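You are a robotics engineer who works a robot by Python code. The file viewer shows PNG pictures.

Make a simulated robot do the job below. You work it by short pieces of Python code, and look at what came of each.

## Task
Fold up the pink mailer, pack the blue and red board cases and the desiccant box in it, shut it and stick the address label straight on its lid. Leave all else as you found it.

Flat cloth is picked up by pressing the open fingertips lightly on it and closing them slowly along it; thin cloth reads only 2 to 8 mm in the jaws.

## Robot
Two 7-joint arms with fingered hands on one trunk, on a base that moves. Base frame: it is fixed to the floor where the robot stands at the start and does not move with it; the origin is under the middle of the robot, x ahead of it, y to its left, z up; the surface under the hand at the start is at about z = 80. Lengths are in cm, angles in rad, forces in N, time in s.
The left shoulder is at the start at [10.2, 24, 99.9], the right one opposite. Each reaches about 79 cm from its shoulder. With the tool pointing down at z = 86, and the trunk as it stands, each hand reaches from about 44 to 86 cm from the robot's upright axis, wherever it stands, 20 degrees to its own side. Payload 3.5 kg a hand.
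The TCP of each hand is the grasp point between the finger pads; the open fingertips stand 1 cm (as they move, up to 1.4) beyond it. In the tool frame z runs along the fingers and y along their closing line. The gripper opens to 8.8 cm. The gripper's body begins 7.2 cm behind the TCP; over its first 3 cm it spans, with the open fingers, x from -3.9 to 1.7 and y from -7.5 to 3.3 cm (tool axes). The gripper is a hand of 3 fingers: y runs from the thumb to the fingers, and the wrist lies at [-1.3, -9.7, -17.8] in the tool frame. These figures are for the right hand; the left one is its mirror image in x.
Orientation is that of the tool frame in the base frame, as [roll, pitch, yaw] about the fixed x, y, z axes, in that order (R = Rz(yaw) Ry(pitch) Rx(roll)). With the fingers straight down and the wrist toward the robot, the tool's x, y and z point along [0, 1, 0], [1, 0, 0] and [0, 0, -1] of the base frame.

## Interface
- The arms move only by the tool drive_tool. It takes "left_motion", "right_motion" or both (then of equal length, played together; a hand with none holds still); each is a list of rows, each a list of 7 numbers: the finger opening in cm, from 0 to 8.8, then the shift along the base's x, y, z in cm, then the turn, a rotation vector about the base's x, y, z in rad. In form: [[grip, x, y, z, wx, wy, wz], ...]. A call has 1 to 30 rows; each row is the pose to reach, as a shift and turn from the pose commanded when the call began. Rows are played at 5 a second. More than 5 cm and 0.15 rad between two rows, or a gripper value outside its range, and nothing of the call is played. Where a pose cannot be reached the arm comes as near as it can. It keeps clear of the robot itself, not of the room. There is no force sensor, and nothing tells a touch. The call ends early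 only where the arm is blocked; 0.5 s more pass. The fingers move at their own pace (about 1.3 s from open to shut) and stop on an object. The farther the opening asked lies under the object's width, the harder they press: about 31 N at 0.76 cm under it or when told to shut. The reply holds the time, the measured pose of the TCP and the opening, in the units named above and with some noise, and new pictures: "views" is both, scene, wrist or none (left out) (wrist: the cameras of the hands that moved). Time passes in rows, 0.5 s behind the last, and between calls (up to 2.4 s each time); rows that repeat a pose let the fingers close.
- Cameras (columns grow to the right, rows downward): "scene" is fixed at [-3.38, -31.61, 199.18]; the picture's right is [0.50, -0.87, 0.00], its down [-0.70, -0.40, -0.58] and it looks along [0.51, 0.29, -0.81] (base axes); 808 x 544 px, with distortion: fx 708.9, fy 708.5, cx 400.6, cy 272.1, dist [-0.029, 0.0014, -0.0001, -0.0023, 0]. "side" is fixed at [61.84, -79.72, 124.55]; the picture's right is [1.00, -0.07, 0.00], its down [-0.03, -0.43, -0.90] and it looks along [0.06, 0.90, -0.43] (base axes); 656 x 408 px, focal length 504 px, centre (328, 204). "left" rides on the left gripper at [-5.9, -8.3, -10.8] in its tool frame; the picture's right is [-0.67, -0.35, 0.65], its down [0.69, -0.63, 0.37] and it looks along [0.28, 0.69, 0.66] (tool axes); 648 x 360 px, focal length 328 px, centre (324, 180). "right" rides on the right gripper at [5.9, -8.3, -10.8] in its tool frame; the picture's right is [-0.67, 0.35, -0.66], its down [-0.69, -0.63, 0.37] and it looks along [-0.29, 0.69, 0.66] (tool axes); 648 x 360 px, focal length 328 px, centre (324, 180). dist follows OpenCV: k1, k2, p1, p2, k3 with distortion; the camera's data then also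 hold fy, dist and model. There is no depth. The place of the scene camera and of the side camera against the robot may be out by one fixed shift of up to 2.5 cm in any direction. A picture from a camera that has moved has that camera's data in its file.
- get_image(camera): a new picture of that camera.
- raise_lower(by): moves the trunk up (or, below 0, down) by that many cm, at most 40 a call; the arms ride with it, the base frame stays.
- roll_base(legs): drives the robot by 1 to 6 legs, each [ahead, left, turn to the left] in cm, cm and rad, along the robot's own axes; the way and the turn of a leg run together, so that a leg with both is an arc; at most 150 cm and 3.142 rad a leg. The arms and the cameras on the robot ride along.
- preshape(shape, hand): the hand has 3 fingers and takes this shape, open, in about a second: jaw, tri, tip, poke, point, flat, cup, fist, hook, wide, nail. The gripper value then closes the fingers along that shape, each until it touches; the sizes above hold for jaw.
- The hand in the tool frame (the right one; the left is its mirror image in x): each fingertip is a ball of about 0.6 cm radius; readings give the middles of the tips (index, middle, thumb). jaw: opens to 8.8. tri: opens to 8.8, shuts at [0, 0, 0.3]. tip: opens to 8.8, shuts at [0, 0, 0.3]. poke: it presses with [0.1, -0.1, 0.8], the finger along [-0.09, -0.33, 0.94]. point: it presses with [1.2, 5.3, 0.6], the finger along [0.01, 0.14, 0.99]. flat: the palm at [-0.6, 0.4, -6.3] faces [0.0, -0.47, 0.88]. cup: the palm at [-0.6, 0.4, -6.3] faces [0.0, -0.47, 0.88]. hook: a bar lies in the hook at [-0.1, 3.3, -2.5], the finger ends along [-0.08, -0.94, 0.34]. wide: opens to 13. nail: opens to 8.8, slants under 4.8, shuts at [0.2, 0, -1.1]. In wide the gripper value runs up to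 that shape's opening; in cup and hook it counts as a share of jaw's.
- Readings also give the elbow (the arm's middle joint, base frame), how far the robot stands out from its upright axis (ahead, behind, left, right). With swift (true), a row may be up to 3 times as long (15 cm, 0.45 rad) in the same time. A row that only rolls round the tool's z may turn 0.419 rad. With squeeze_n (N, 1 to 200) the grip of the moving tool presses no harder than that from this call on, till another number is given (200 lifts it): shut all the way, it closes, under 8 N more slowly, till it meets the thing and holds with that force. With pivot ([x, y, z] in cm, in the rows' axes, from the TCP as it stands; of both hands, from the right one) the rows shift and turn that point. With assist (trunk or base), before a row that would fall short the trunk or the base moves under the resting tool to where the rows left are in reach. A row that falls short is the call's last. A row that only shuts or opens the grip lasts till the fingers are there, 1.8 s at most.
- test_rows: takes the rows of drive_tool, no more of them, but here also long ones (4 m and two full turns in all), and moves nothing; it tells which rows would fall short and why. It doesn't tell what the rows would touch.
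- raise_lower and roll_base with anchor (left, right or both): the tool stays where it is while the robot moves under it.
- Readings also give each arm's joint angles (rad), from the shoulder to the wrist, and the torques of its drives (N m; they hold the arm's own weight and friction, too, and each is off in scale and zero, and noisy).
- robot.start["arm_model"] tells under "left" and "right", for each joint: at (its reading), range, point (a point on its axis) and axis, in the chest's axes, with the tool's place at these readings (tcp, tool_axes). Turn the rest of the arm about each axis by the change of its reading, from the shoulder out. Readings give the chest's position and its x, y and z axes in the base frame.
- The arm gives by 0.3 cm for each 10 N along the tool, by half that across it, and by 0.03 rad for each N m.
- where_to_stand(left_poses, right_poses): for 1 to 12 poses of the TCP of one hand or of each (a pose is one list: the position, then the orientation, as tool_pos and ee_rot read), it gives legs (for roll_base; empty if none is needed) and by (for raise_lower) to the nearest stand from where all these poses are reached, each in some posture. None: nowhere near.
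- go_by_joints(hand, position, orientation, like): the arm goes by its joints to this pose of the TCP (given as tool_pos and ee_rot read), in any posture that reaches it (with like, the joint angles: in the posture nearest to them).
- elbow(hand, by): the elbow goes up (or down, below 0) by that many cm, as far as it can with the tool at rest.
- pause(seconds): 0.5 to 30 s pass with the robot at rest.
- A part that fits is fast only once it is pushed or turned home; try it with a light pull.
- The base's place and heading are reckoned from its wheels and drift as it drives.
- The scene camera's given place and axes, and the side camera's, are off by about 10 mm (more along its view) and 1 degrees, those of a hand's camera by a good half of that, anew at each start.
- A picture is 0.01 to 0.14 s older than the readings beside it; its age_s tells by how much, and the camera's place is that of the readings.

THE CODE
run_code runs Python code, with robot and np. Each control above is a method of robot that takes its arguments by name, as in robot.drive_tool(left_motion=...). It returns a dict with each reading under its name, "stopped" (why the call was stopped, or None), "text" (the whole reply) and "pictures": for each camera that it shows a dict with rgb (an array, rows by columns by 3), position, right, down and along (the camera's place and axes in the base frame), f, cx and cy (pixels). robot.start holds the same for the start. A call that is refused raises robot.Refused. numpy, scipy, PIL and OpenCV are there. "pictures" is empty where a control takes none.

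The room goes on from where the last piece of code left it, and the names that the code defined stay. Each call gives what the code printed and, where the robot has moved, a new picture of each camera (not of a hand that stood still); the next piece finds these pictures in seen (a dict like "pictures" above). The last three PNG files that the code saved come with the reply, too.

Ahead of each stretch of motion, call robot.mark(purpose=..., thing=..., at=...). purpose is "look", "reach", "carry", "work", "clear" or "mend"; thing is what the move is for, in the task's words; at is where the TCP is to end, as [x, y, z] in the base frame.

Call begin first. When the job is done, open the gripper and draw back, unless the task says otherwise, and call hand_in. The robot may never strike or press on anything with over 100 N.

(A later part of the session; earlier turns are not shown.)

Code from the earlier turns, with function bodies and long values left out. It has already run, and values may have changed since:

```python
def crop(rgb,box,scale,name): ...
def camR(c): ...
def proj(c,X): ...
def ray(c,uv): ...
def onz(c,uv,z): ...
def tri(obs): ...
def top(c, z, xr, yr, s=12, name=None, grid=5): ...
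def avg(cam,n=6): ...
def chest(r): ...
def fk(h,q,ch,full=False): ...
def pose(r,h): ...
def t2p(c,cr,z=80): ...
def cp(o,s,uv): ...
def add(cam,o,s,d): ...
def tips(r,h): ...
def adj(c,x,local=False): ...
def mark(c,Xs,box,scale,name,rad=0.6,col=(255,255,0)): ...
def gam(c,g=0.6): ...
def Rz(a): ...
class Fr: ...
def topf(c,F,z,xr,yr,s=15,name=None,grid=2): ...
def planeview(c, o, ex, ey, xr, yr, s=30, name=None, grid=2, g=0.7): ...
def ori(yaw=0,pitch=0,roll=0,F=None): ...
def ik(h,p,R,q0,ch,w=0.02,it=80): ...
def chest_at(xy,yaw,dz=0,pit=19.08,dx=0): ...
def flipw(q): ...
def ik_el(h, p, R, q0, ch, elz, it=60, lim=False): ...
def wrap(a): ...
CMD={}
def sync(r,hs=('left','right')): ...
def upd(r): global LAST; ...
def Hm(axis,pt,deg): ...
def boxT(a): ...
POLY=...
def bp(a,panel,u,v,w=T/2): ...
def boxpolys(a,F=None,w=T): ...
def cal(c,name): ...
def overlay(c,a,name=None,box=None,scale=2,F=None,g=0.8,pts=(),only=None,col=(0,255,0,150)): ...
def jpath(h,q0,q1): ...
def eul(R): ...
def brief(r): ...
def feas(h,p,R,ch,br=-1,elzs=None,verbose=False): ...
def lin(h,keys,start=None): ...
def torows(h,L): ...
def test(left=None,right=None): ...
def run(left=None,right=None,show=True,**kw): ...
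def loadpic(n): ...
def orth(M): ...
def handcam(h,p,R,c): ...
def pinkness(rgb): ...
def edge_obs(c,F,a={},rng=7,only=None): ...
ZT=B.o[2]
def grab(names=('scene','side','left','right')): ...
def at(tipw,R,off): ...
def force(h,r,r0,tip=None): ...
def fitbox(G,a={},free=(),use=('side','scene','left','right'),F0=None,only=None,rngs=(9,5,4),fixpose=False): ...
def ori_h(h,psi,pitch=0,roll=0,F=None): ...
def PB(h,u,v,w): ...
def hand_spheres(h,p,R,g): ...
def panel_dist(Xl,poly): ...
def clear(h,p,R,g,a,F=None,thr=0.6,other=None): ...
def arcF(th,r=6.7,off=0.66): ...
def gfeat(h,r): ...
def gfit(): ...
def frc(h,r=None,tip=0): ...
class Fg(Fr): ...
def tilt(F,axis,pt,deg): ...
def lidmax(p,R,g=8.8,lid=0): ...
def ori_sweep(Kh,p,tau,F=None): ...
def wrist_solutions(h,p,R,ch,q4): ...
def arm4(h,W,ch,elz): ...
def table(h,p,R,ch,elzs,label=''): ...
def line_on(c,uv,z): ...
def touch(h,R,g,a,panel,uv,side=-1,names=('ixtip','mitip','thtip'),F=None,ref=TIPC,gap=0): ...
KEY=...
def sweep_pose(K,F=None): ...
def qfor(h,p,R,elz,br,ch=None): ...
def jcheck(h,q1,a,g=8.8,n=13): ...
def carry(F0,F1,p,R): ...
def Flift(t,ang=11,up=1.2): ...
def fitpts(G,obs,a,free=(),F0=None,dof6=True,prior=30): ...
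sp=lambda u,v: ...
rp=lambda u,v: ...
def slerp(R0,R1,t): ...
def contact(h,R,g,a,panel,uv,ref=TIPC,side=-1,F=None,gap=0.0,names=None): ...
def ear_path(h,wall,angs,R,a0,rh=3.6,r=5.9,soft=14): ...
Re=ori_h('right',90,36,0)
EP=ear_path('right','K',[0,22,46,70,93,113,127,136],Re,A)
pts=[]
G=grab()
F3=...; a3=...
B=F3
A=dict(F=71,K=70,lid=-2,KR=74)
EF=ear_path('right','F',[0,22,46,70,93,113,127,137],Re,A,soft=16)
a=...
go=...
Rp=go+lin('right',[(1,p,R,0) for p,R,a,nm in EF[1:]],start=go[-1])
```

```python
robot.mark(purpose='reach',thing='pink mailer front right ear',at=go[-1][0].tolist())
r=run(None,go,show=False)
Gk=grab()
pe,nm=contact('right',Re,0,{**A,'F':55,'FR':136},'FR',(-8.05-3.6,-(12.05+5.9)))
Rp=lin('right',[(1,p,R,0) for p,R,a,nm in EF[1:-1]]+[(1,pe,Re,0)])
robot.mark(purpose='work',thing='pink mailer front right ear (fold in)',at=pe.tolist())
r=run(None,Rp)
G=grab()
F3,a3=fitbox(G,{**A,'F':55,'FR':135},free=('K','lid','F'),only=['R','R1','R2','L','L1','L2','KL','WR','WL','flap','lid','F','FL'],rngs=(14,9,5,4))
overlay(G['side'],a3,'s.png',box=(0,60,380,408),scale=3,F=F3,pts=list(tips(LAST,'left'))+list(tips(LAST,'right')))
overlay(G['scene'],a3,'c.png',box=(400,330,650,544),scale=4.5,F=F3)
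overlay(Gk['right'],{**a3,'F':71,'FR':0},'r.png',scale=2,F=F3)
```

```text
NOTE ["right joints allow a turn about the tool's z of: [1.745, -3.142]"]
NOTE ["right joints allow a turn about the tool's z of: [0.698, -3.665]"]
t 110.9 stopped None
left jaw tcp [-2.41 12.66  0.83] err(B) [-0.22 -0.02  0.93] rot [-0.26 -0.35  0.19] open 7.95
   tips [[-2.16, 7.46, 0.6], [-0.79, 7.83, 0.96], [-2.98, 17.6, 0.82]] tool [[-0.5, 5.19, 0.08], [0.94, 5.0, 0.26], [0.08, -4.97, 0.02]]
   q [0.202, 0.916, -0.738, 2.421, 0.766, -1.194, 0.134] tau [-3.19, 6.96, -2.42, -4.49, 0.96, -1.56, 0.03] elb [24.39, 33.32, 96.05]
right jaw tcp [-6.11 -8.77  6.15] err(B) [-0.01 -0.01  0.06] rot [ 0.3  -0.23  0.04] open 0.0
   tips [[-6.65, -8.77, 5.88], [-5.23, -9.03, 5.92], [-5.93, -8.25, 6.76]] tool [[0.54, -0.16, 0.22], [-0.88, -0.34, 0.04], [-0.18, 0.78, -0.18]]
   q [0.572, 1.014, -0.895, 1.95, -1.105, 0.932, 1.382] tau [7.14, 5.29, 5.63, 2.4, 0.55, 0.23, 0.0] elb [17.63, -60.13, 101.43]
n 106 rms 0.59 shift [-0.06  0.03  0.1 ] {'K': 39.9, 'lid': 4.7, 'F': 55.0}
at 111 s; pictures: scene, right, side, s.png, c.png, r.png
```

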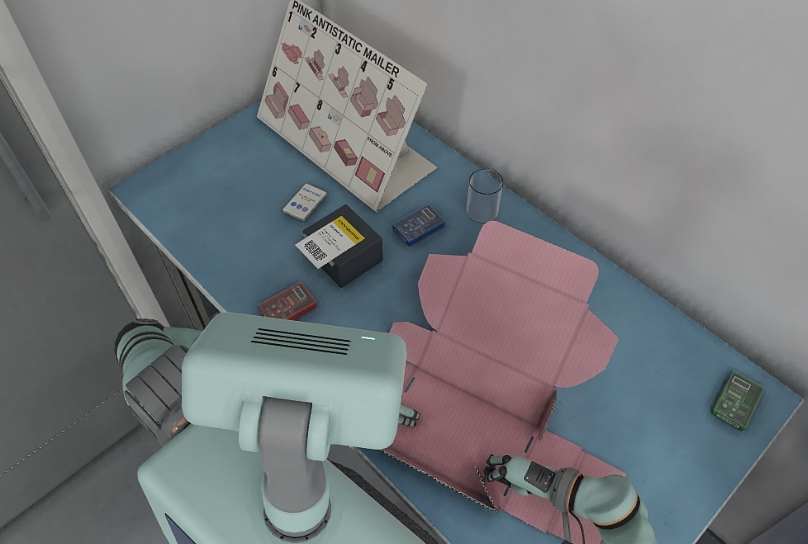

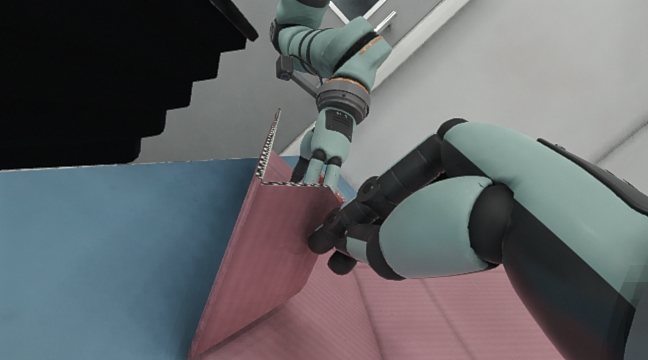

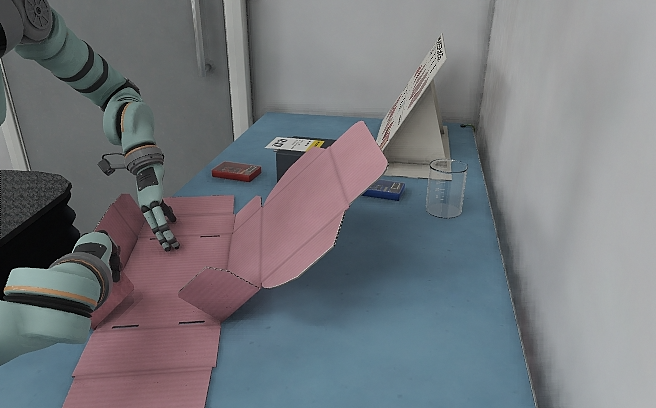

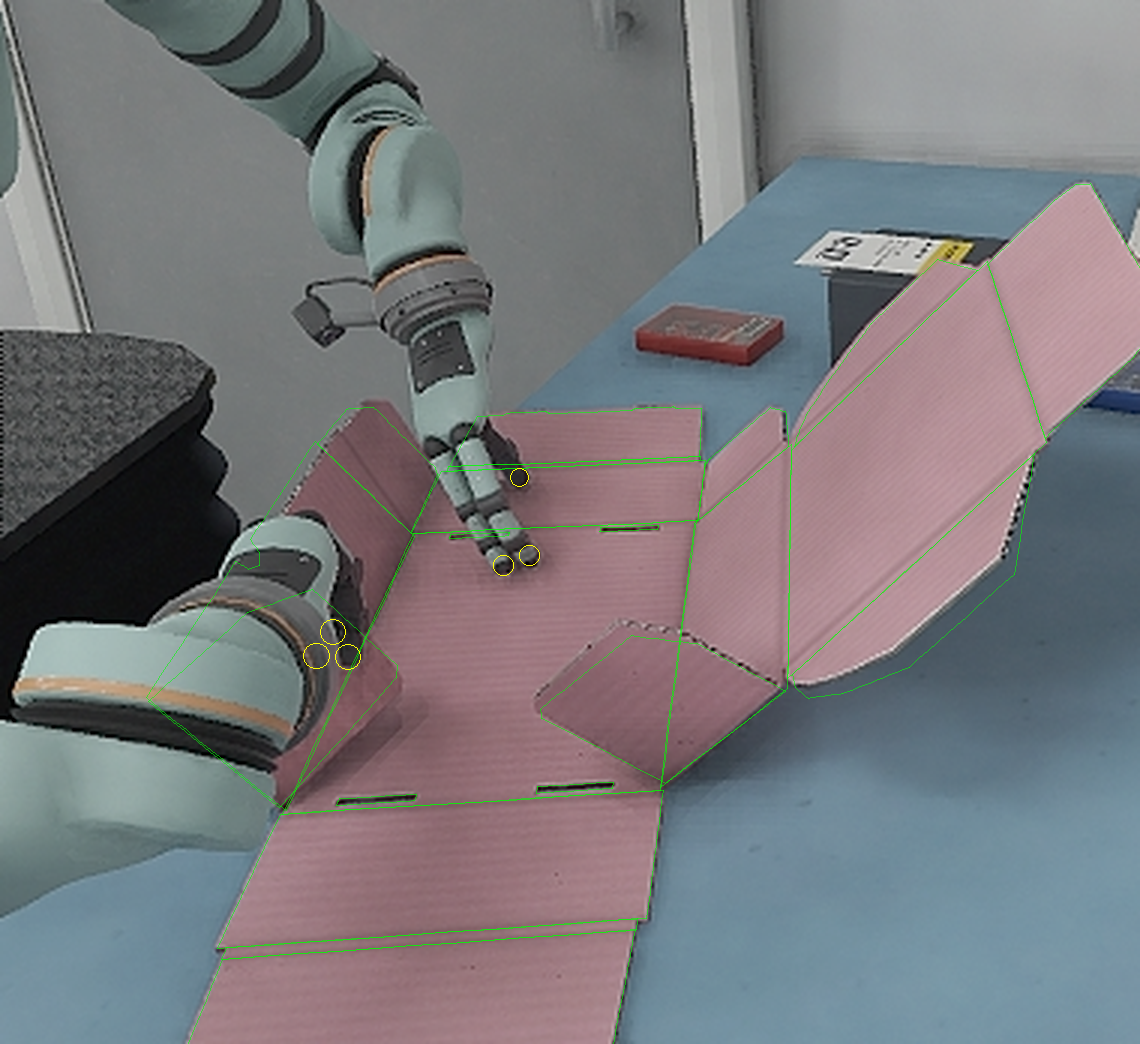

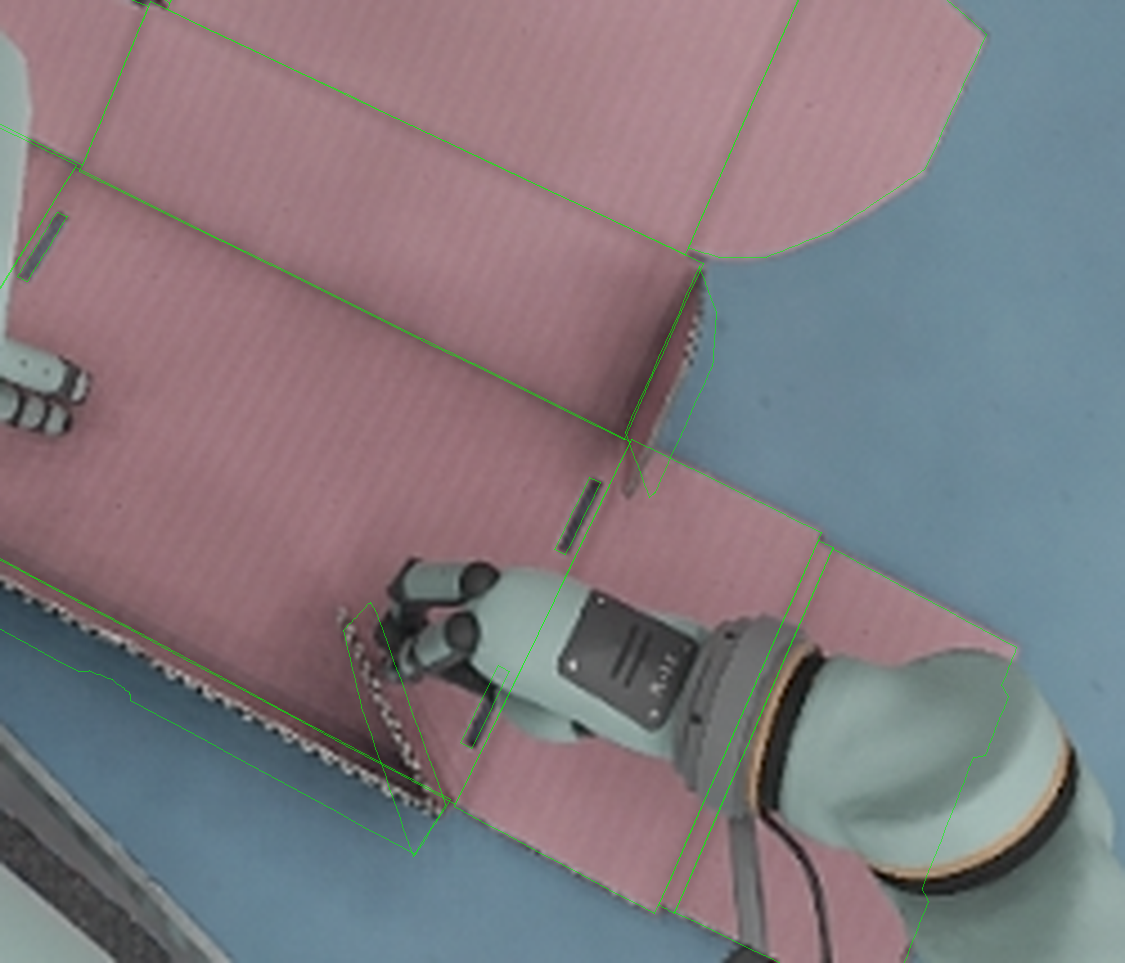

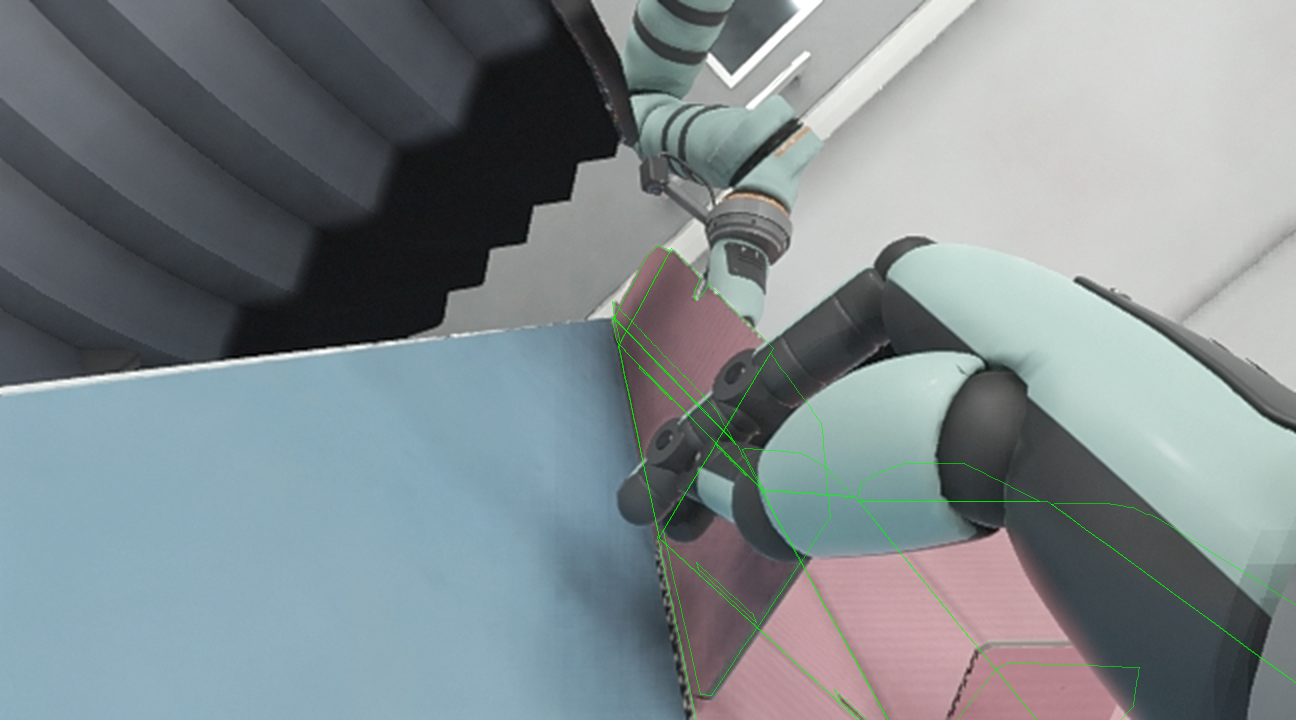

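```python
B=F3
s3=lambda u,v:np.array([u/3,60+v/3]); c45=lambda u,v:np.array([400+u/4.5,330+v/4.5])
overlay(G['side'],None,'s.png',box=(160,230,280,330),scale=9,g=0.7)
for K,KR in((42,80),(43,82)):
    a=dict(K=K,KR=KR)
    print([((proj(G['side'],B.w(bp(a,'KR',*q)))-[160,230])*9).round(0).tolist() for q in POLY['KR']])
ch=chest(LAST)
for v in (9,6,3):
  for psi,pit in((180,-20),(180,0),(0,20),(0,0)):
    table('left',B.w((-9.8,v,5)),ori_h('left',psi,pit,0),ch,[95,100,105,110,115],'v%d psi%d p%d'%(v,psi,pit))
```

```text
[[558.0, 825.0], [171.0, 600.0], [166.0, 571.0], [426.0, 345.0], [628.0, 376.0], [904.0, 537.0]]
[[558.0, 825.0], [165.0, 593.0], [160.0, 564.0], [413.0, 334.0], [616.0, 367.0], [898.0, 532.0]]
v9 psi180 p-20 | 95 j4=2.3 N[2.2 -2.5 -0.3] P[-2.9 2.5 0.8] | 100 j4=2.3 N[2.0 -2.1 -0.5] P[-2.6 2.1 1.1] | 105 j4=2.3 N[2.0 -1.8 -0.6] P[-2.3 1.8 1.3] | 110 j4=2.3 N[1.9 -1.6 -0.7] P[-2.2 1.6 1.5] | 115 j4=2.3 N[1.9 -1.3 -0.8] P[-2.0 1.3 1.6]
v9 psi180 p0 | 95 j4=2.1 N[2.5 -2.5 -0.5] P[-2.6 2.5 0.7] | 100 j4=2.1 N[2.4 -2.1 -0.8] P[-2.2 2.1 1.0] | 105 j4=2.1 N[2.3 -1.8 -0.9] P[-1.9 1.8 1.1] | 110 j4=2.1 N[2.3 -1.5 -1.1] P[-1.7 1.5 1.1] | 115 j4=2.1 N[2.4 -1.3 -1.3] P[-1.5 1.3 1.2]
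v9 psi0 p20 | 95 j4=2.5 | 100 j4=2.5 | 105 j4=2.5 | 110 j4=2.5 | 115 j4=2.4 N[2.0 -2.7 -1.8] P[2.8 2.7 -1.0]
v9 psi0 p0 | 95 j4=2.5 | 100 j4=2.5 | 105 j4=2.5 N[1.8 -2.9 -2.6] P[2.3 2.9 -2.1] | 110 j4=2.5 N[1.6 -2.5 -2.7] P[2.7 2.5 -1.5] | 115 j4=2.5 N[1.5 -2.3 -2.7] P[3.0 2.3 -1.2]
v6 psi180 p-20 | 95 j4=2.2 N[2.2 -2.5 -0.3] P[-2.9 2.5 0.8] | 100 j4=2.2 N[2.0 -2.1 -0.5] P[-2.6 2.1 1.2] | 105 j4=2.2 N[2.0 -1.8 -0.6] P[-2.3 1.8 1.4] | 110 j4=2.2 N[1.9 -1.6 -0.7] P[-2.1 1.6 1.5] | 115 j4=2.2 N[1.9 -1.3 -0.8] P[-2.0 1.3 1.6]
v6 psi180 p0 | 95 j4=2.0 N[2.5 -2.5 -0.5] P[-2.6 2.5 0.7] | 100 j4=2.0 N[2.3 -2.1 -0.8] P[-2.2 2.1 1.0] | 105 j4=2.0 N[2.3 -1.8 -0.9] P[-1.9 1.8 1.1] | 110 j4=2.0 N[2.3 -1.5 -1.1] P[-1.7 1.5 1.2] | 115 j4=2.0 N[2.4 -1.3 -1.3] P[-1.5 1.3 1.2]
v6 psi0 p20 | 95 j4=2.4 | 100 j4=2.4 | 105 j4=2.4 | 110 j4=2.4 | 115 j4=2.4 N[2.0 -2.7 -1.9] P[2.9 2.7 -1.1]
v6 psi0 p0 | 95 j4=2.5 | 100 j4=2.5 | 105 j4=2.5 N[1.8 -2.9 -2.6] P[2.4 2.9 -2.0] | 110 j4=2.5 N[1.7 -2.5 -2.7] P[2.8 2.5 -1.5] | 115 j4=2.5 N[1.6 -2.2 -2.7] P[3.1 2.2 -1.2]
v3 psi180 p-20 | 95 j4=2.1 N[2.2 -2.5 -0.3] P[-2.9 2.5 0.9] | 100 j4=2.1 N[2.0 -2.1 -0.5] P[-2.5 2.1 1.2] | 105 j4=2.1 N[2.0 -1.8 -0.6] P[-2.3 1.8 1.4] | 110 j4=2.1 N[2.0 -1.6 -0.7] P[-2.1 1.6 1.5] | 115 j4=2.1 N[1.9 -1.3 -0.8] P[-1.9 1.3 1.6]
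v3 psi180 p0 | 95 j4=1.9 N[2.4 -2.4 -0.5] P[-2.6 2.4 0.8] | 100 j4=1.9 N[2.3 -2.0 -0.7] P[-2.2 2.0 1.0] | 105 j4=1.9 N[2.3 -1.7 -0.9] P[-1.9 1.7 1.1] | 110 j4=1.9 N[2.4 -1.5 -1.1] P[-1.7 1.5 1.2] | 115 j4=1.9 N[2.4 -1.3 -1.3] P[-1.4 1.3 1.2]
v3 psi0 p20 | 95 j4=2.3 | 100 j4=2.3 | 105 j4=2.3 | 110 j4=2.3 | 115 j4=2.3 N[2.0 -2.7 -2.1] P[2.9 2.7 -1.2]
v3 psi0 p0 | 95 j4=2.4 | 100 j4=2.4 | 105 j4=2.4 N[1.9 -2.8 -2.6] P[2.4 2.8 -2.0] | 110 j4=2.4 N[1.7 -2.5 -2.7] P[2.9 2.5 -1.5] | 115 j4=2.4 N[1.6 -2.2 -2.8] P[-3.1 2.2 -1.2]
at 111 s; pictures: s.png
```

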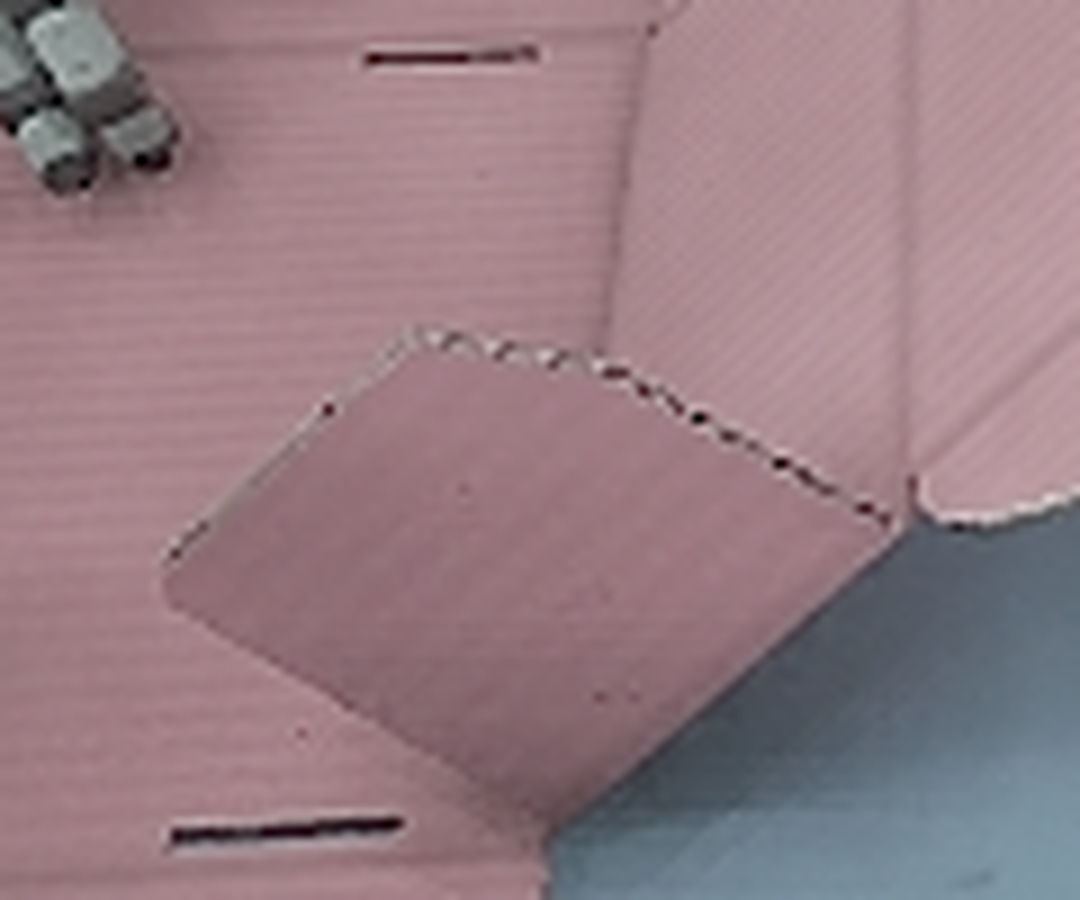

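```python
A=dict(F=66,K=42.5,lid=2,KR=81,FR=80,WR=9)
def ksweep(K,r=15.3,v=-10.2,gap=0):
    _,_,_,Kh,p,tau=[np.interp(K,KEY[:,0],KEY[:,i]) for i in range(6)]
    lam=2+np.clip((K-60)/40,0,1)*12
    a={**A,'K':K,'lid':lam}; R=ori_sweep(Kh+lam*0.5,p,tau)
    pp,nm=contact('right',R,0,a,'lid',(8.05+r,v),gap=gap); return pp,R,a,nm
KS=[ksweep(K) for K in(43,51,60,69,78,86,93,98)]
for p,R,a,nm in KS: print(a['K'],B.l(p).round(1),nm,clear('right',p,R,0,a,thr=0.3,other=(*CMD['left'],8.8)))
p0,R0,_,_=ksweep(42.5,gap=0.9)
go=lin('right',[(1,B.w((-4.2,-12,6)),Re,0),(1,B.w((-2.6,-15.5,5.8)),Re,0),(1,B.w((0.5,-18.5,5.8)),slerp(Re,R0,0.08),0),(3,B.w((11,-20.5,6.0)),slerp(Re,R0,0.45),0),(3,B.w((19.5,-19.5,7.3)),slerp(Re,R0,0.85),0),(1,B.w((20.8,-15.5,8.2)),R0,0),(1,p0,R0,0)])
for i,(p,R,g) in enumerate(go): print(i,B.l(p).round(1),clear('right',p,R,0,A,thr=0.8))
Rp=go+lin('right',[(1,p,R,0) for p,R,a,nm in KS[1:]],start=go[-1])
print(len(Rp)); r=test(None,Rp)
```

```text
43 [ 19.9 -10.5  10. ] ix1 ['lid:ix1 -0.00', 'WR:thb -0.18']
51 [ 18.4 -10.5  11.6] ixtip ['lid:ixtip -0.02', 'WR:th0 0.09']
60 [ 16.5 -10.5  13.1] ixtip ['lid:ixtip -0.00', 'WR:th0 0.17']
69 [ 14.  -10.4  14.5] ixtip ['lid:ixtip -0.01', 'WR:th0 0.16']
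78 [ 11.3 -10.4  15.3] ixtip ['lid:ixtip -0.02', 'WR:th0 0.15']
86 [  8.8 -10.4  15.7] ixtip ['lid:ixtip -0.01', 'WR:th0 0.17']
93 [  6.7 -10.4  15.6] ixtip ['lid:ixtip -0.00', 'WR:th0 0.16']
98 [  5.1 -10.4  15.4] ixtip ['lid:ixtip -0.00', 'WR:th0 0.16']
0 [ -4.2 -12.    6. ] ['FR:th0 -0.60']
1 [ -2.6 -15.5   5.8] []
2 [  0.5 -18.5   5.8] []
3 [  4.  -19.2   5.9] []
4 [  7.5 -19.8   5.9] []
5 [ 11.  -20.5   6. ] []
6 [ 13.1 -20.3   6.3] []
7 [ 15.3 -20.    6.6] []
8 [ 17.4 -19.8   7. ] []
9 [ 19.5 -19.5   7.3] []
10 [ 20.1 -17.5   7.8] []
11 [ 20.8 -15.5   8.2] []
12 [ 20.7 -13.    8.8] []
13 [ 20.6 -10.5   9.3] ['WR:thb 0.67']
26
right hand would fall short: row 8, 9, 10, 11, 12, 13, 14, 15 (row 8: the arm is stretched; short by 1.7 cm and 0.087 rad; another posture of the arm reaches the last pose; with assist the robot looks for a place from which the rows are in reach)
right fingertips at the last pose, as now bent (base frame): [[48.3, -25.8, 95.1], [49.5, -25.8, 95.3], [48.7, -24.6, 96.4]]
at 113 s; pictures: scene, side
```

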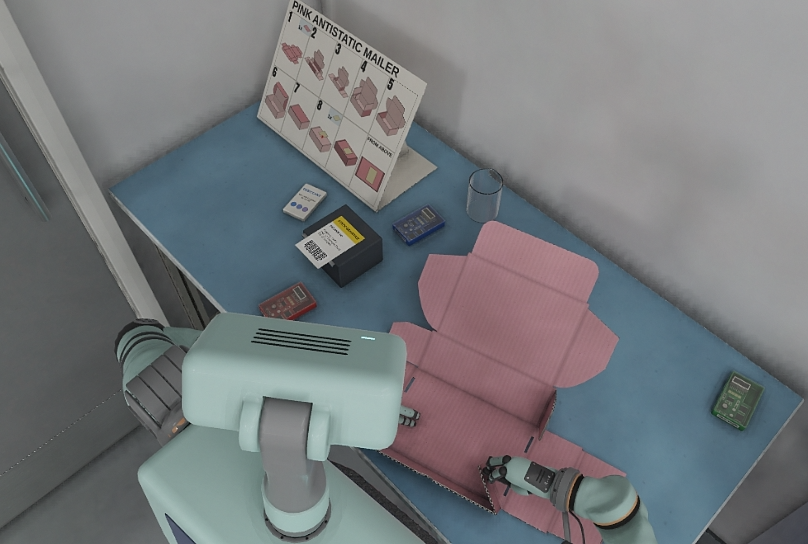

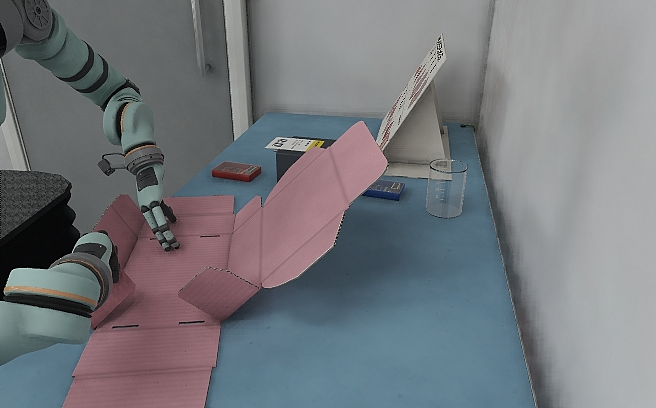

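```python
rr=lambda K:np.interp(K,[42,55,75],[10.3,12.5,15.3])
KS=[ksweep(K,rr(K)) for K in(43,51,60,69,78,86,93,98)]
for p,R,a,nm in KS: print(a['K'],B.l(p).round(1),nm,clear('right',p,R,0,a,thr=0.3,other=(*CMD['left'],8.8)))
p0,R0,_,_=ksweep(42.5,10.3,gap=0.6)
go=lin('right',[(1,B.w((-4.2,-12,6)),Re,0),(1,B.w((-2.6,-15.5,5.8)),Re,0),(1,B.w((0.5,-17.5,5.6)),slerp(Re,R0,0.1),0),(3,B.w((9,-18.0,5.0)),slerp(Re,R0,0.55),0),(2,B.w((14.3,-17,4.9)),slerp(Re,R0,0.85),0),(1,B.w((16,-14.3,5.4)),R0,0),(1,p0,R0,0)])
sh=np.array(LAST['chest']['position']) if 'chest' in LAST and isinstance(LAST['chest'],dict) else None
for i,(p,R,g) in enumerate(go): print(i,B.l(p).round(1),clear('right',p,R,0,A,thr=0.8)); table('right',p,R,chest(LAST),[100])
sw=lin('right',[(1,p,R,0) for p,R,a,nm in KS[1:]],start=go[-1])
for p,R,g in sw: table('right',p,R,chest(LAST),[100])
print(len(go+sw)); r=test(None,go+sw)
```

```text
43 [ 16.5 -10.5   6.6] ix1 ['lid:ix1 -0.00', 'WR:palm -0.12']
51 [ 16.3 -10.5   8.9] ixtip ['lid:ixtip -0.02', 'WR:th0 0.09']
60 [ 15.5 -10.5  11.3] ixtip ['lid:ixtip -0.00', 'WR:th0 0.17']
69 [ 13.8 -10.4  13.6] ixtip ['lid:ixtip -0.01', 'WR:th0 0.16']
78 [ 11.3 -10.4  15.3] ixtip ['lid:ixtip -0.02', 'WR:th0 0.15']
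86 [  8.8 -10.4  15.7] ixtip ['lid:ixtip -0.01', 'WR:th0 0.17']
93 [  6.7 -10.4  15.6] ixtip ['lid:ixtip -0.00', 'WR:th0 0.16']
98 [  5.1 -10.4  15.4] ixtip ['lid:ixtip -0.00', 'WR:th0 0.16']
0 [ -4.2 -12.    6. ] ['FR:th0 -0.60']
 | 100 j4=1.8 N[2.6 -1.1 -1.2] P[-1.2 1.1 1.3]
1 [ -2.6 -15.5   5.8] []
 | 100 j4=1.7 N[2.7 -1.3 -1.2] P[-1.2 1.3 1.2]
2 [  0.5 -17.5   5.6] []
 | 100 j4=1.5 N[2.8 -1.4 -1.2] P[-1.1 1.4 1.2]
3 [  2.6 -17.6   5.5] []
 | 100 j4=1.4 N[2.9 -1.4 -1.1] P[-1.1 1.4 1.2]
4 [  4.8 -17.8   5.3] []
 | 100 j4=1.2 N[3.0 -1.5 -1.1] P[-1.0 1.5 1.2]
5 [  6.9 -17.9   5.1] []
 | 100 j4=1.1 N[3.1 -1.5 -1.0] P[-1.0 1.5 1.2]
6 [  9. -18.   5.] []
 | 100 j4=0.9 N[-3.1 -1.6 -0.9] P[-0.9 1.6 1.2]
7 [ 10.8 -17.7   5. ] []
 | 100 j4=0.7 N[-3.0 -1.7 -0.9] P[-0.9 1.7 1.3]
8 [ 12.5 -17.3   4.9] []
 | 100 j4=0.5 N[-3.0 -1.8 -0.8] P[-0.9 1.8 1.3]
9 [ 14.3 -17.    4.9] []
 | 100: -
10 [ 15.1 -15.7   5.2] ['WR:ix1 0.73']
 | 100: -
11 [ 16.  -14.3   5.4] ['table:wrist 0.70']
 | 100: -
12 [ 16.8 -10.5   6. ] ['lid:ix1 0.59', 'WR:palm 0.44']
 | 100: -
 | 100: -
 | 100: -
 | 100: -
 | 100: -
 | 100 j4=0.7 N[2.8 -1.9 -0.5] P[-1.5 1.9 1.4]
 | 100 j4=0.8 N[2.8 -1.8 -0.6] P[-1.4 1.8 1.5]
 | 100 j4=1.0 N[2.8 -1.7 -0.6] P[-1.4 1.7 1.5]
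 | 100 j4=1.1 N[2.8 -1.7 -0.6] P[-1.4 1.7 1.5]
 | 100 j4=1.2 N[2.7 -1.6 -0.7] P[-1.4 1.6 1.5]
 | 100 j4=1.3 N[2.7 -1.6 -0.7] P[-1.4 1.6 1.5]
 | 100 j4=1.5 N[2.6 -1.5 -0.7] P[-1.4 1.5 1.5]
 | 100 j4=1.6 N[2.5 -1.4 -0.8] P[-1.4 1.4 1.6]
25
right hand would fall short: row 11, 12 (row 11: the arm is stretched; short by 0.9 cm and 0.035 rad; another posture of the arm reaches the last pose; with assist the robot looks for a place from which the rows are in reach)
right fingertips at the last pose, as now bent (base frame): [[48.3, -25.9, 95.1], [49.6, -25.8, 95.3], [48.8, -24.5, 96.6]]
at 115 s; pictures: scene, side
```

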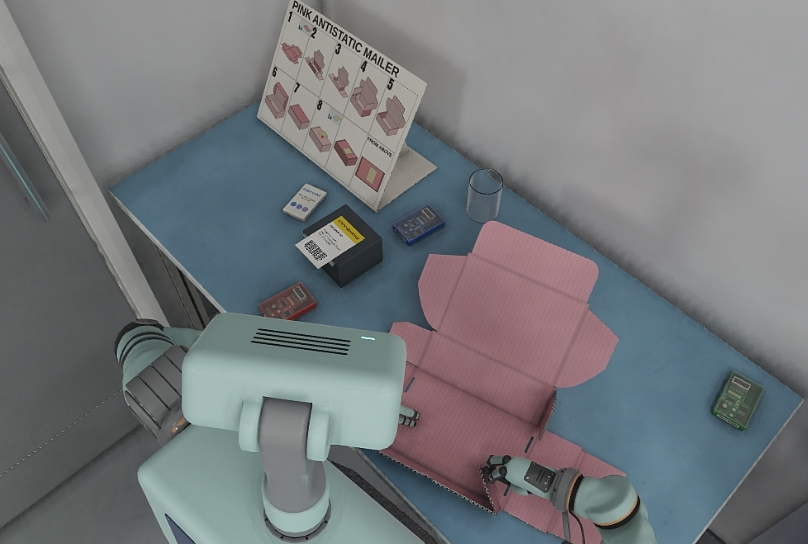

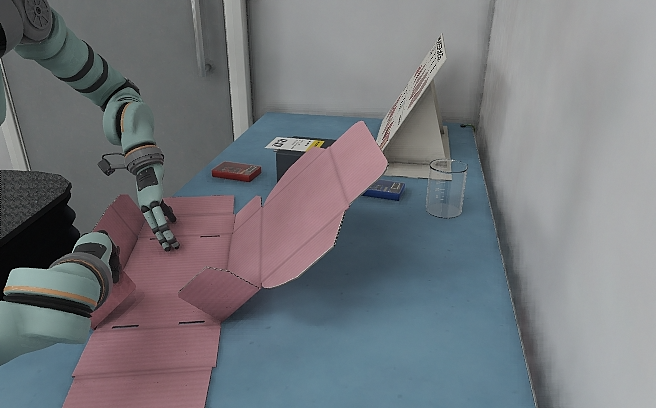

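```python
def shoulder(h):
    p,R,pts,axs=fk(h,LAST[h+'_joint angles'],chest(LAST),True); return pts
ptsR=shoulder('right'); print(np.round(ptsR,1))
SHR=ptsR[1]; 
WRI=lambda h,p,R:p+R@np.array([-1.3*(1 if h=='right' else -1),-9.7,-17.8])
for p,R,g in go[6:]: print(round(np.linalg.norm(WRI('right',p,R)-SHR),1),end=' ')
print()
def dists(h,p,R,g,a,F=None):
    F=F or B; N,X,rad=hand_spheres(h,p,R,g); Xb=np.c_[F.l(X),np.ones(len(X))]; out={'table':(X[:,2]-ZT-rad).min()}
    for k,M in boxT(a).items(): out[k]=(panel_dist((Xb@np.linalg.inv(M).T)[:,:3],POLY[k])-rad).min()
    return out
res=[]
for Kh in(15,30,45,60):
  for pp in(50,58,66,74):
    for tau in(-20,-10,0,10):
      R=ori_sweep(Kh,pp,tau)
      for r_,pan in((6,'K'),(9.5,'lid')):
        p,nm=contact('right',R,0,A,pan,(8.05+r_,-10.3))
        d=dists('right',p,R,0,A); D=np.linalg.norm(WRI('right',p,R)-SHR)
        if d['table']>1.5 and d['WR']>-0.8 and d['lid']>-0.1 and d['K']>-0.1: res.append((round(D,1),Kh,pp,tau,r_,nm,B.l(p).round(1).tolist(),round(d['table'],1),round(d['WR'],1),round(d['KR'],1)))
for x in sorted(res)[:16]: print(x)
```

```text
[[  8.4 -28.7 115.9]
 [  8.4 -35.5 116. ]
 [ 10.4 -43.3 111.9]
 [ 17.4 -60.2 101.1]
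 [ 25.3 -55.8  98.1]
 [ 39.  -42.3  95. ]
 [ 38.9 -37.   93.4]]
55.7 57.2 58.6 59.8 59.8 59.9 59.4 
(np.float64(53.6), 15, 74, -20, 6, 'th1', [13.7, -10.6, 3.0], np.float64(1.7), np.float64(0.3), np.float64(-0.0))
(np.float64(54.1), 15, 74, -20, 9.5, 'th0', [16.1, -10.6, 5.6], np.float64(4.3), np.float64(-0.6), np.float64(0.9))
(np.float64(55.3), 15, 66, -20, 6, 'th1', [13.6, -10.6, 3.1], np.float64(1.8), np.float64(0.4), np.float64(-0.0))
(np.float64(56.0), 15, 66, -20, 9.5, 'th0', [16.0, -10.6, 5.7], np.float64(4.4), np.float64(-0.6), np.float64(1.1))
(np.float64(56.4), 15, 74, -10, 9.5, 'th0', [16.0, -10.6, 5.7], np.float64(2.0), np.float64(-0.2), np.float64(0.8))
(np.float64(57.1), 15, 58, -20, 6, 'th1', [13.6, -10.5, 3.2], np.float64(1.9), np.float64(0.1), np.float64(-0.0))
(np.float64(57.9), 15, 58, -20, 9.5, 'th0', [16.0, -10.5, 5.9], np.float64(4.5), np.float64(-0.6), np.float64(1.2))
(np.float64(58.2), 30, 66, -10, 9.5, 'ix1', [15.8, -10.6, 5.9], np.float64(2.4), np.float64(-0.2), np.float64(0.9))
(np.float64(58.3), 15, 66, -10, 9.5, 'th0', [15.9, -10.6, 5.8], np.float64(2.8), np.float64(-0.1), np.float64(1.0))
(np.float64(58.9), 15, 50, -20, 6, 'th1', [13.5, -10.5, 3.3], np.float64(2.0), np.float64(0.2), np.float64(-0.0))
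(np.float64(59.6), 30, 58, -10, 9.5, 'ix1', [15.8, -10.6, 6.0], np.float64(3.8), np.float64(-0.2), np.float64(1.1))
(np.float64(59.8), 45, 58, -10, 9.5, 'ix2', [16.3, -10.6, 5.4], np.float64(3.2), np.float64(-0.8), np.float64(1.5))
(np.float64(59.9), 15, 50, -20, 9.5, 'th0', [15.9, -10.5, 5.9], np.float64(4.6), np.float64(-0.3), np.float64(1.4))
(np.float64(60.0), 30, 50, -10, 6, 'ix1', [13.3, -10.5, 3.5], np.float64(2.3), np.float64(-0.1), np.float64(0.0))
(np.float64(60.2), 15, 58, -10, 9.5, 'th0', [15.9, -10.6, 5.9], np.float64(3.6), np.float64(-0.0), np.float64(1.2))
(np.float64(60.9), 45, 50, -10, 9.5, 'ix2', [16.6, -10.5, 5.2], np.float64(4.0), np.float64(-0.6), np.float64(1.9))
at 115 s; pictures: none, as the robot has not moved
```

```python
KY2=np.array([[42.5,10,20,72,-15],[55,12.3,36,68,-11],[69,14.5,57,58,-5],[85,15.3,80,46,0],[98,15.3,96,38,0]])
def ksweep(K,v=-10.2,gap=0):
    _,r,Kh,p,tau=[np.interp(K,KY2[:,0],KY2[:,i]) for i in range(5)]
    lam=2+np.clip((K-60)/40,0,1)*11
    a={**A,'K':K,'lid':lam}; R=ori_sweep(Kh,p,tau)
    pp,nm=contact('right',R,0,a,'lid',(8.05+r,v),gap=gap); return pp,R,a,nm
KS=[ksweep(K) for K in(43,49,55,60,65,70,76,82,88,94,99)]
Dw=lambda p,R:round(np.linalg.norm(WRI('right',p,R)-SHR),1)
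for p,R,a,nm in KS: print(a['K'],B.l(p).round(1),nm,Dw(p,R),clear('right',p,R,0,a,thr=0.3,other=(*CMD['left'],8.8)))
p0,R0,_,_=ksweep(42.5,gap=0.7)
go=lin('right',[(1,B.w((-4.2,-12,6)),Re,0),(1,B.w((-2.6,-15.5,5.8)),slerp(Re,R0,0.1),0),(1,B.w((0.3,-17.3,5.6)),slerp(Re,R0,0.21),0),(4,B.w((9,-18.0,5.0)),slerp(Re,R0,0.65),0),(3,B.w((14.3,-17,4.7)),slerp(Re,R0,0.95),0),(1,B.w((16,-14.0,5.0)),R0,0),(1,p0,R0,0)])
for i,(p,R,g) in enumerate(go): print(i,B.l(p).round(1),Dw(p,R),clear('right',p,R,0,A,thr=0.8))
sw=lin('right',[(1,p,R,0) for p,R,a,nm in KS[1:]],start=go[-1])
print(len(go+sw)); r=test(None,go+sw)
```

```text
43 [ 16.4 -10.5   6.2] th0 55.9 ['lid:th0 -0.01', 'WR:th2 -0.48']
49 [ 16.3 -10.5   7.9] th0 56.1 ['lid:th0 -0.01', 'WR:th2 -0.47']
55 [ 16.  -10.5   9.7] th0 56.0 ['lid:th0 -0.01', 'WR:thb -0.39']
60 [ 15.4 -10.5  11.1] th0 56.1 ['lid:th0 -0.02', 'WR:thb -0.19']
65 [ 14.6 -10.5  12.6] th0 55.7 ['lid:th0 -0.02', 'WR:th0 -0.04']
70 [ 13.5 -10.5  13.8] ixtip 55.0 ['lid:ixtip -0.00', 'WR:th0 0.04']
76 [ 11.9 -10.4  14.7] ixtip 53.6 ['lid:ixtip -0.02', 'WR:th0 0.08']
82 [ 10.2 -10.4  15.4] ixtip 51.6 ['lid:ixtip -0.01', 'WR:th0 0.14']
88 [  8.3 -10.4  15.7] ixtip 49.1 ['lid:ixtip -0.00', 'WR:th0 0.19']
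94 [  6.5 -10.4  15.6] ixtip 46.2 ['lid:ixtip -0.01', 'WR:th0 0.20']
99 [  4.9 -10.4  15.4] ixtip 43.8 ['lid:ixtip -0.00', 'WR:th0 0.21']
0 [ -4.2 -12.    6. ] 40.3 ['FR:th0 -0.60']
1 [ -2.6 -15.5   5.8] 43.2 []
2 [  0.3 -17.3   5.6] 46.6 []
3 [  2.5 -17.5   5.5] 48.6 []
4 [  4.7 -17.7   5.3] 50.5 []
5 [  6.8 -17.8   5.1] 52.3 []
6 [  9. -18.   5.] 54.0 []
7 [ 10.8 -17.7   4.9] 55.0 []
8 [ 12.5 -17.3   4.8] 56.0 []
9 [ 14.3 -17.    4.7] 56.8 []
10 [ 16. -14.   5.] 56.9 []
11 [ 16.9 -10.5   5.5] 56.6 ['lid:th0 0.70', 'WR:th2 0.17']
27
every row is in reach
right fingertips at the last pose, as now bent (base frame): [[48.2, -25.9, 95.0], [49.5, -25.8, 95.4], [48.5, -24.6, 96.6]]
at 117 s; pictures: scene, side
```

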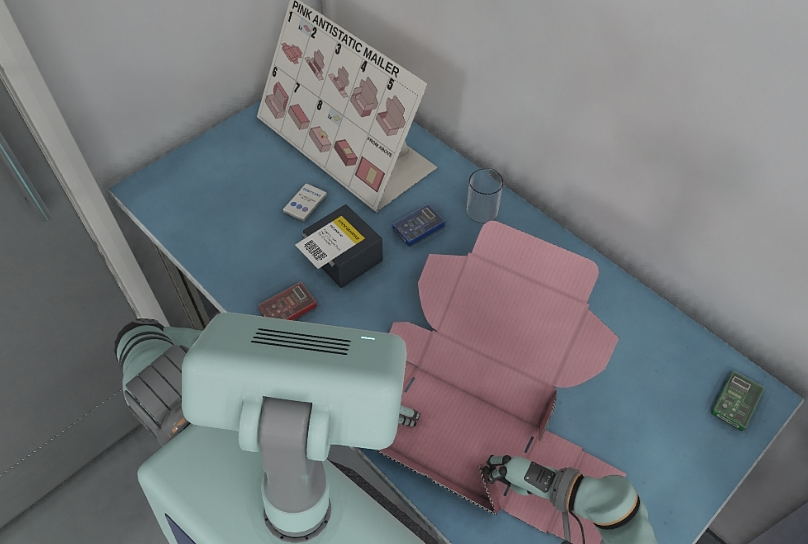

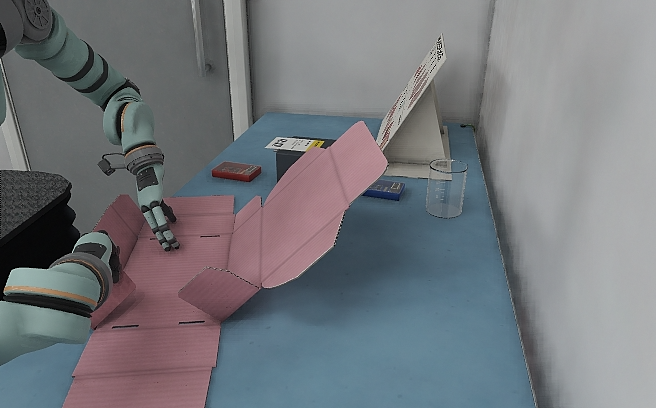

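```python
KS=[ksweep(K) for K in(49,55,60,65,70,76,82,87,91)]
sw=lin('right',[(1,p,R,0) for p,R,a,nm in KS],start=go[-1])
robot.mark(purpose='mend',thing='pink mailer back wall (stand it up again)',at=sw[-1][0].tolist())
r=run(None,go+sw)
G=grab()
F3,a3=fitbox(G,{**A,'K':91,'lid':10},free=('K','lid','F','WR'),only=['R','R1','R2','L','L1','L2','KL','WR','WL','flap','lid','F','FL'],rngs=(14,9,5,4))
overlay(G['side'],a3,'s.png',box=(0,20,380,408),scale=2.8,F=F3,pts=list(tips(LAST,'left'))+list(tips(LAST,'right')))
overlay(G['scene'],a3,'c.png',box=(350,270,650,544),scale=4,F=F3)
overlay(G['right'],a3,'r.png',scale=2,F=F3)
```

```text
NOTE ["right joints allow a turn about the tool's z of: [1.047, -6.283]"]
t 122.8 stopped None
left jaw tcp [-2.29 12.65  0.83] err(B) [-0.18  0.    0.93] rot [-0.48 -0.32  0.17] open 7.87
   tips [[-2.11, 7.56, 0.66], [-0.68, 7.82, 0.97], [-2.85, 17.59, 0.8]] tool [[-0.52, 5.07, 0.03], [0.94, 5.0, 0.26], [0.08, -4.97, 0.02]]
   q [0.199, 0.916, -0.738, 2.423, 0.763, -1.187, 0.133] tau [-2.59, 6.74, -2.11, -4.91, 0.9, -1.87, 0.04] elb [24.54, 33.33, 96.13]
right jaw tcp [  7.51 -10.38  15.5 ] err(B) [ 0.11  0.02 -0.16] rot [ 0.13 -0.44  0.  ] open 0.0
   tips [[7.04, -10.81, 15.09], [8.32, -11.19, 15.22], [7.66, -9.7, 16.9]] tool [[0.45, -0.6, 0.03], [-0.82, -0.76, -0.36], [-0.1, 1.45, -0.57]]
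   q [0.925, 0.862, -0.838, 1.499, -0.976, 1.272, 1.332] tau [10.99, 7.0, 5.55, 1.88, 0.45, 0.56, 0.13] elb [27.15, -56.26, 104.28]
n 103 rms 0.36 shift [ 0.11 -0.06  0.19] {'K': 90.0, 'lid': 12.9, 'F': 63.0, 'WR': 6.7}
at 123 s; pictures: scene, right, side, s.png, c.png, r.png
```

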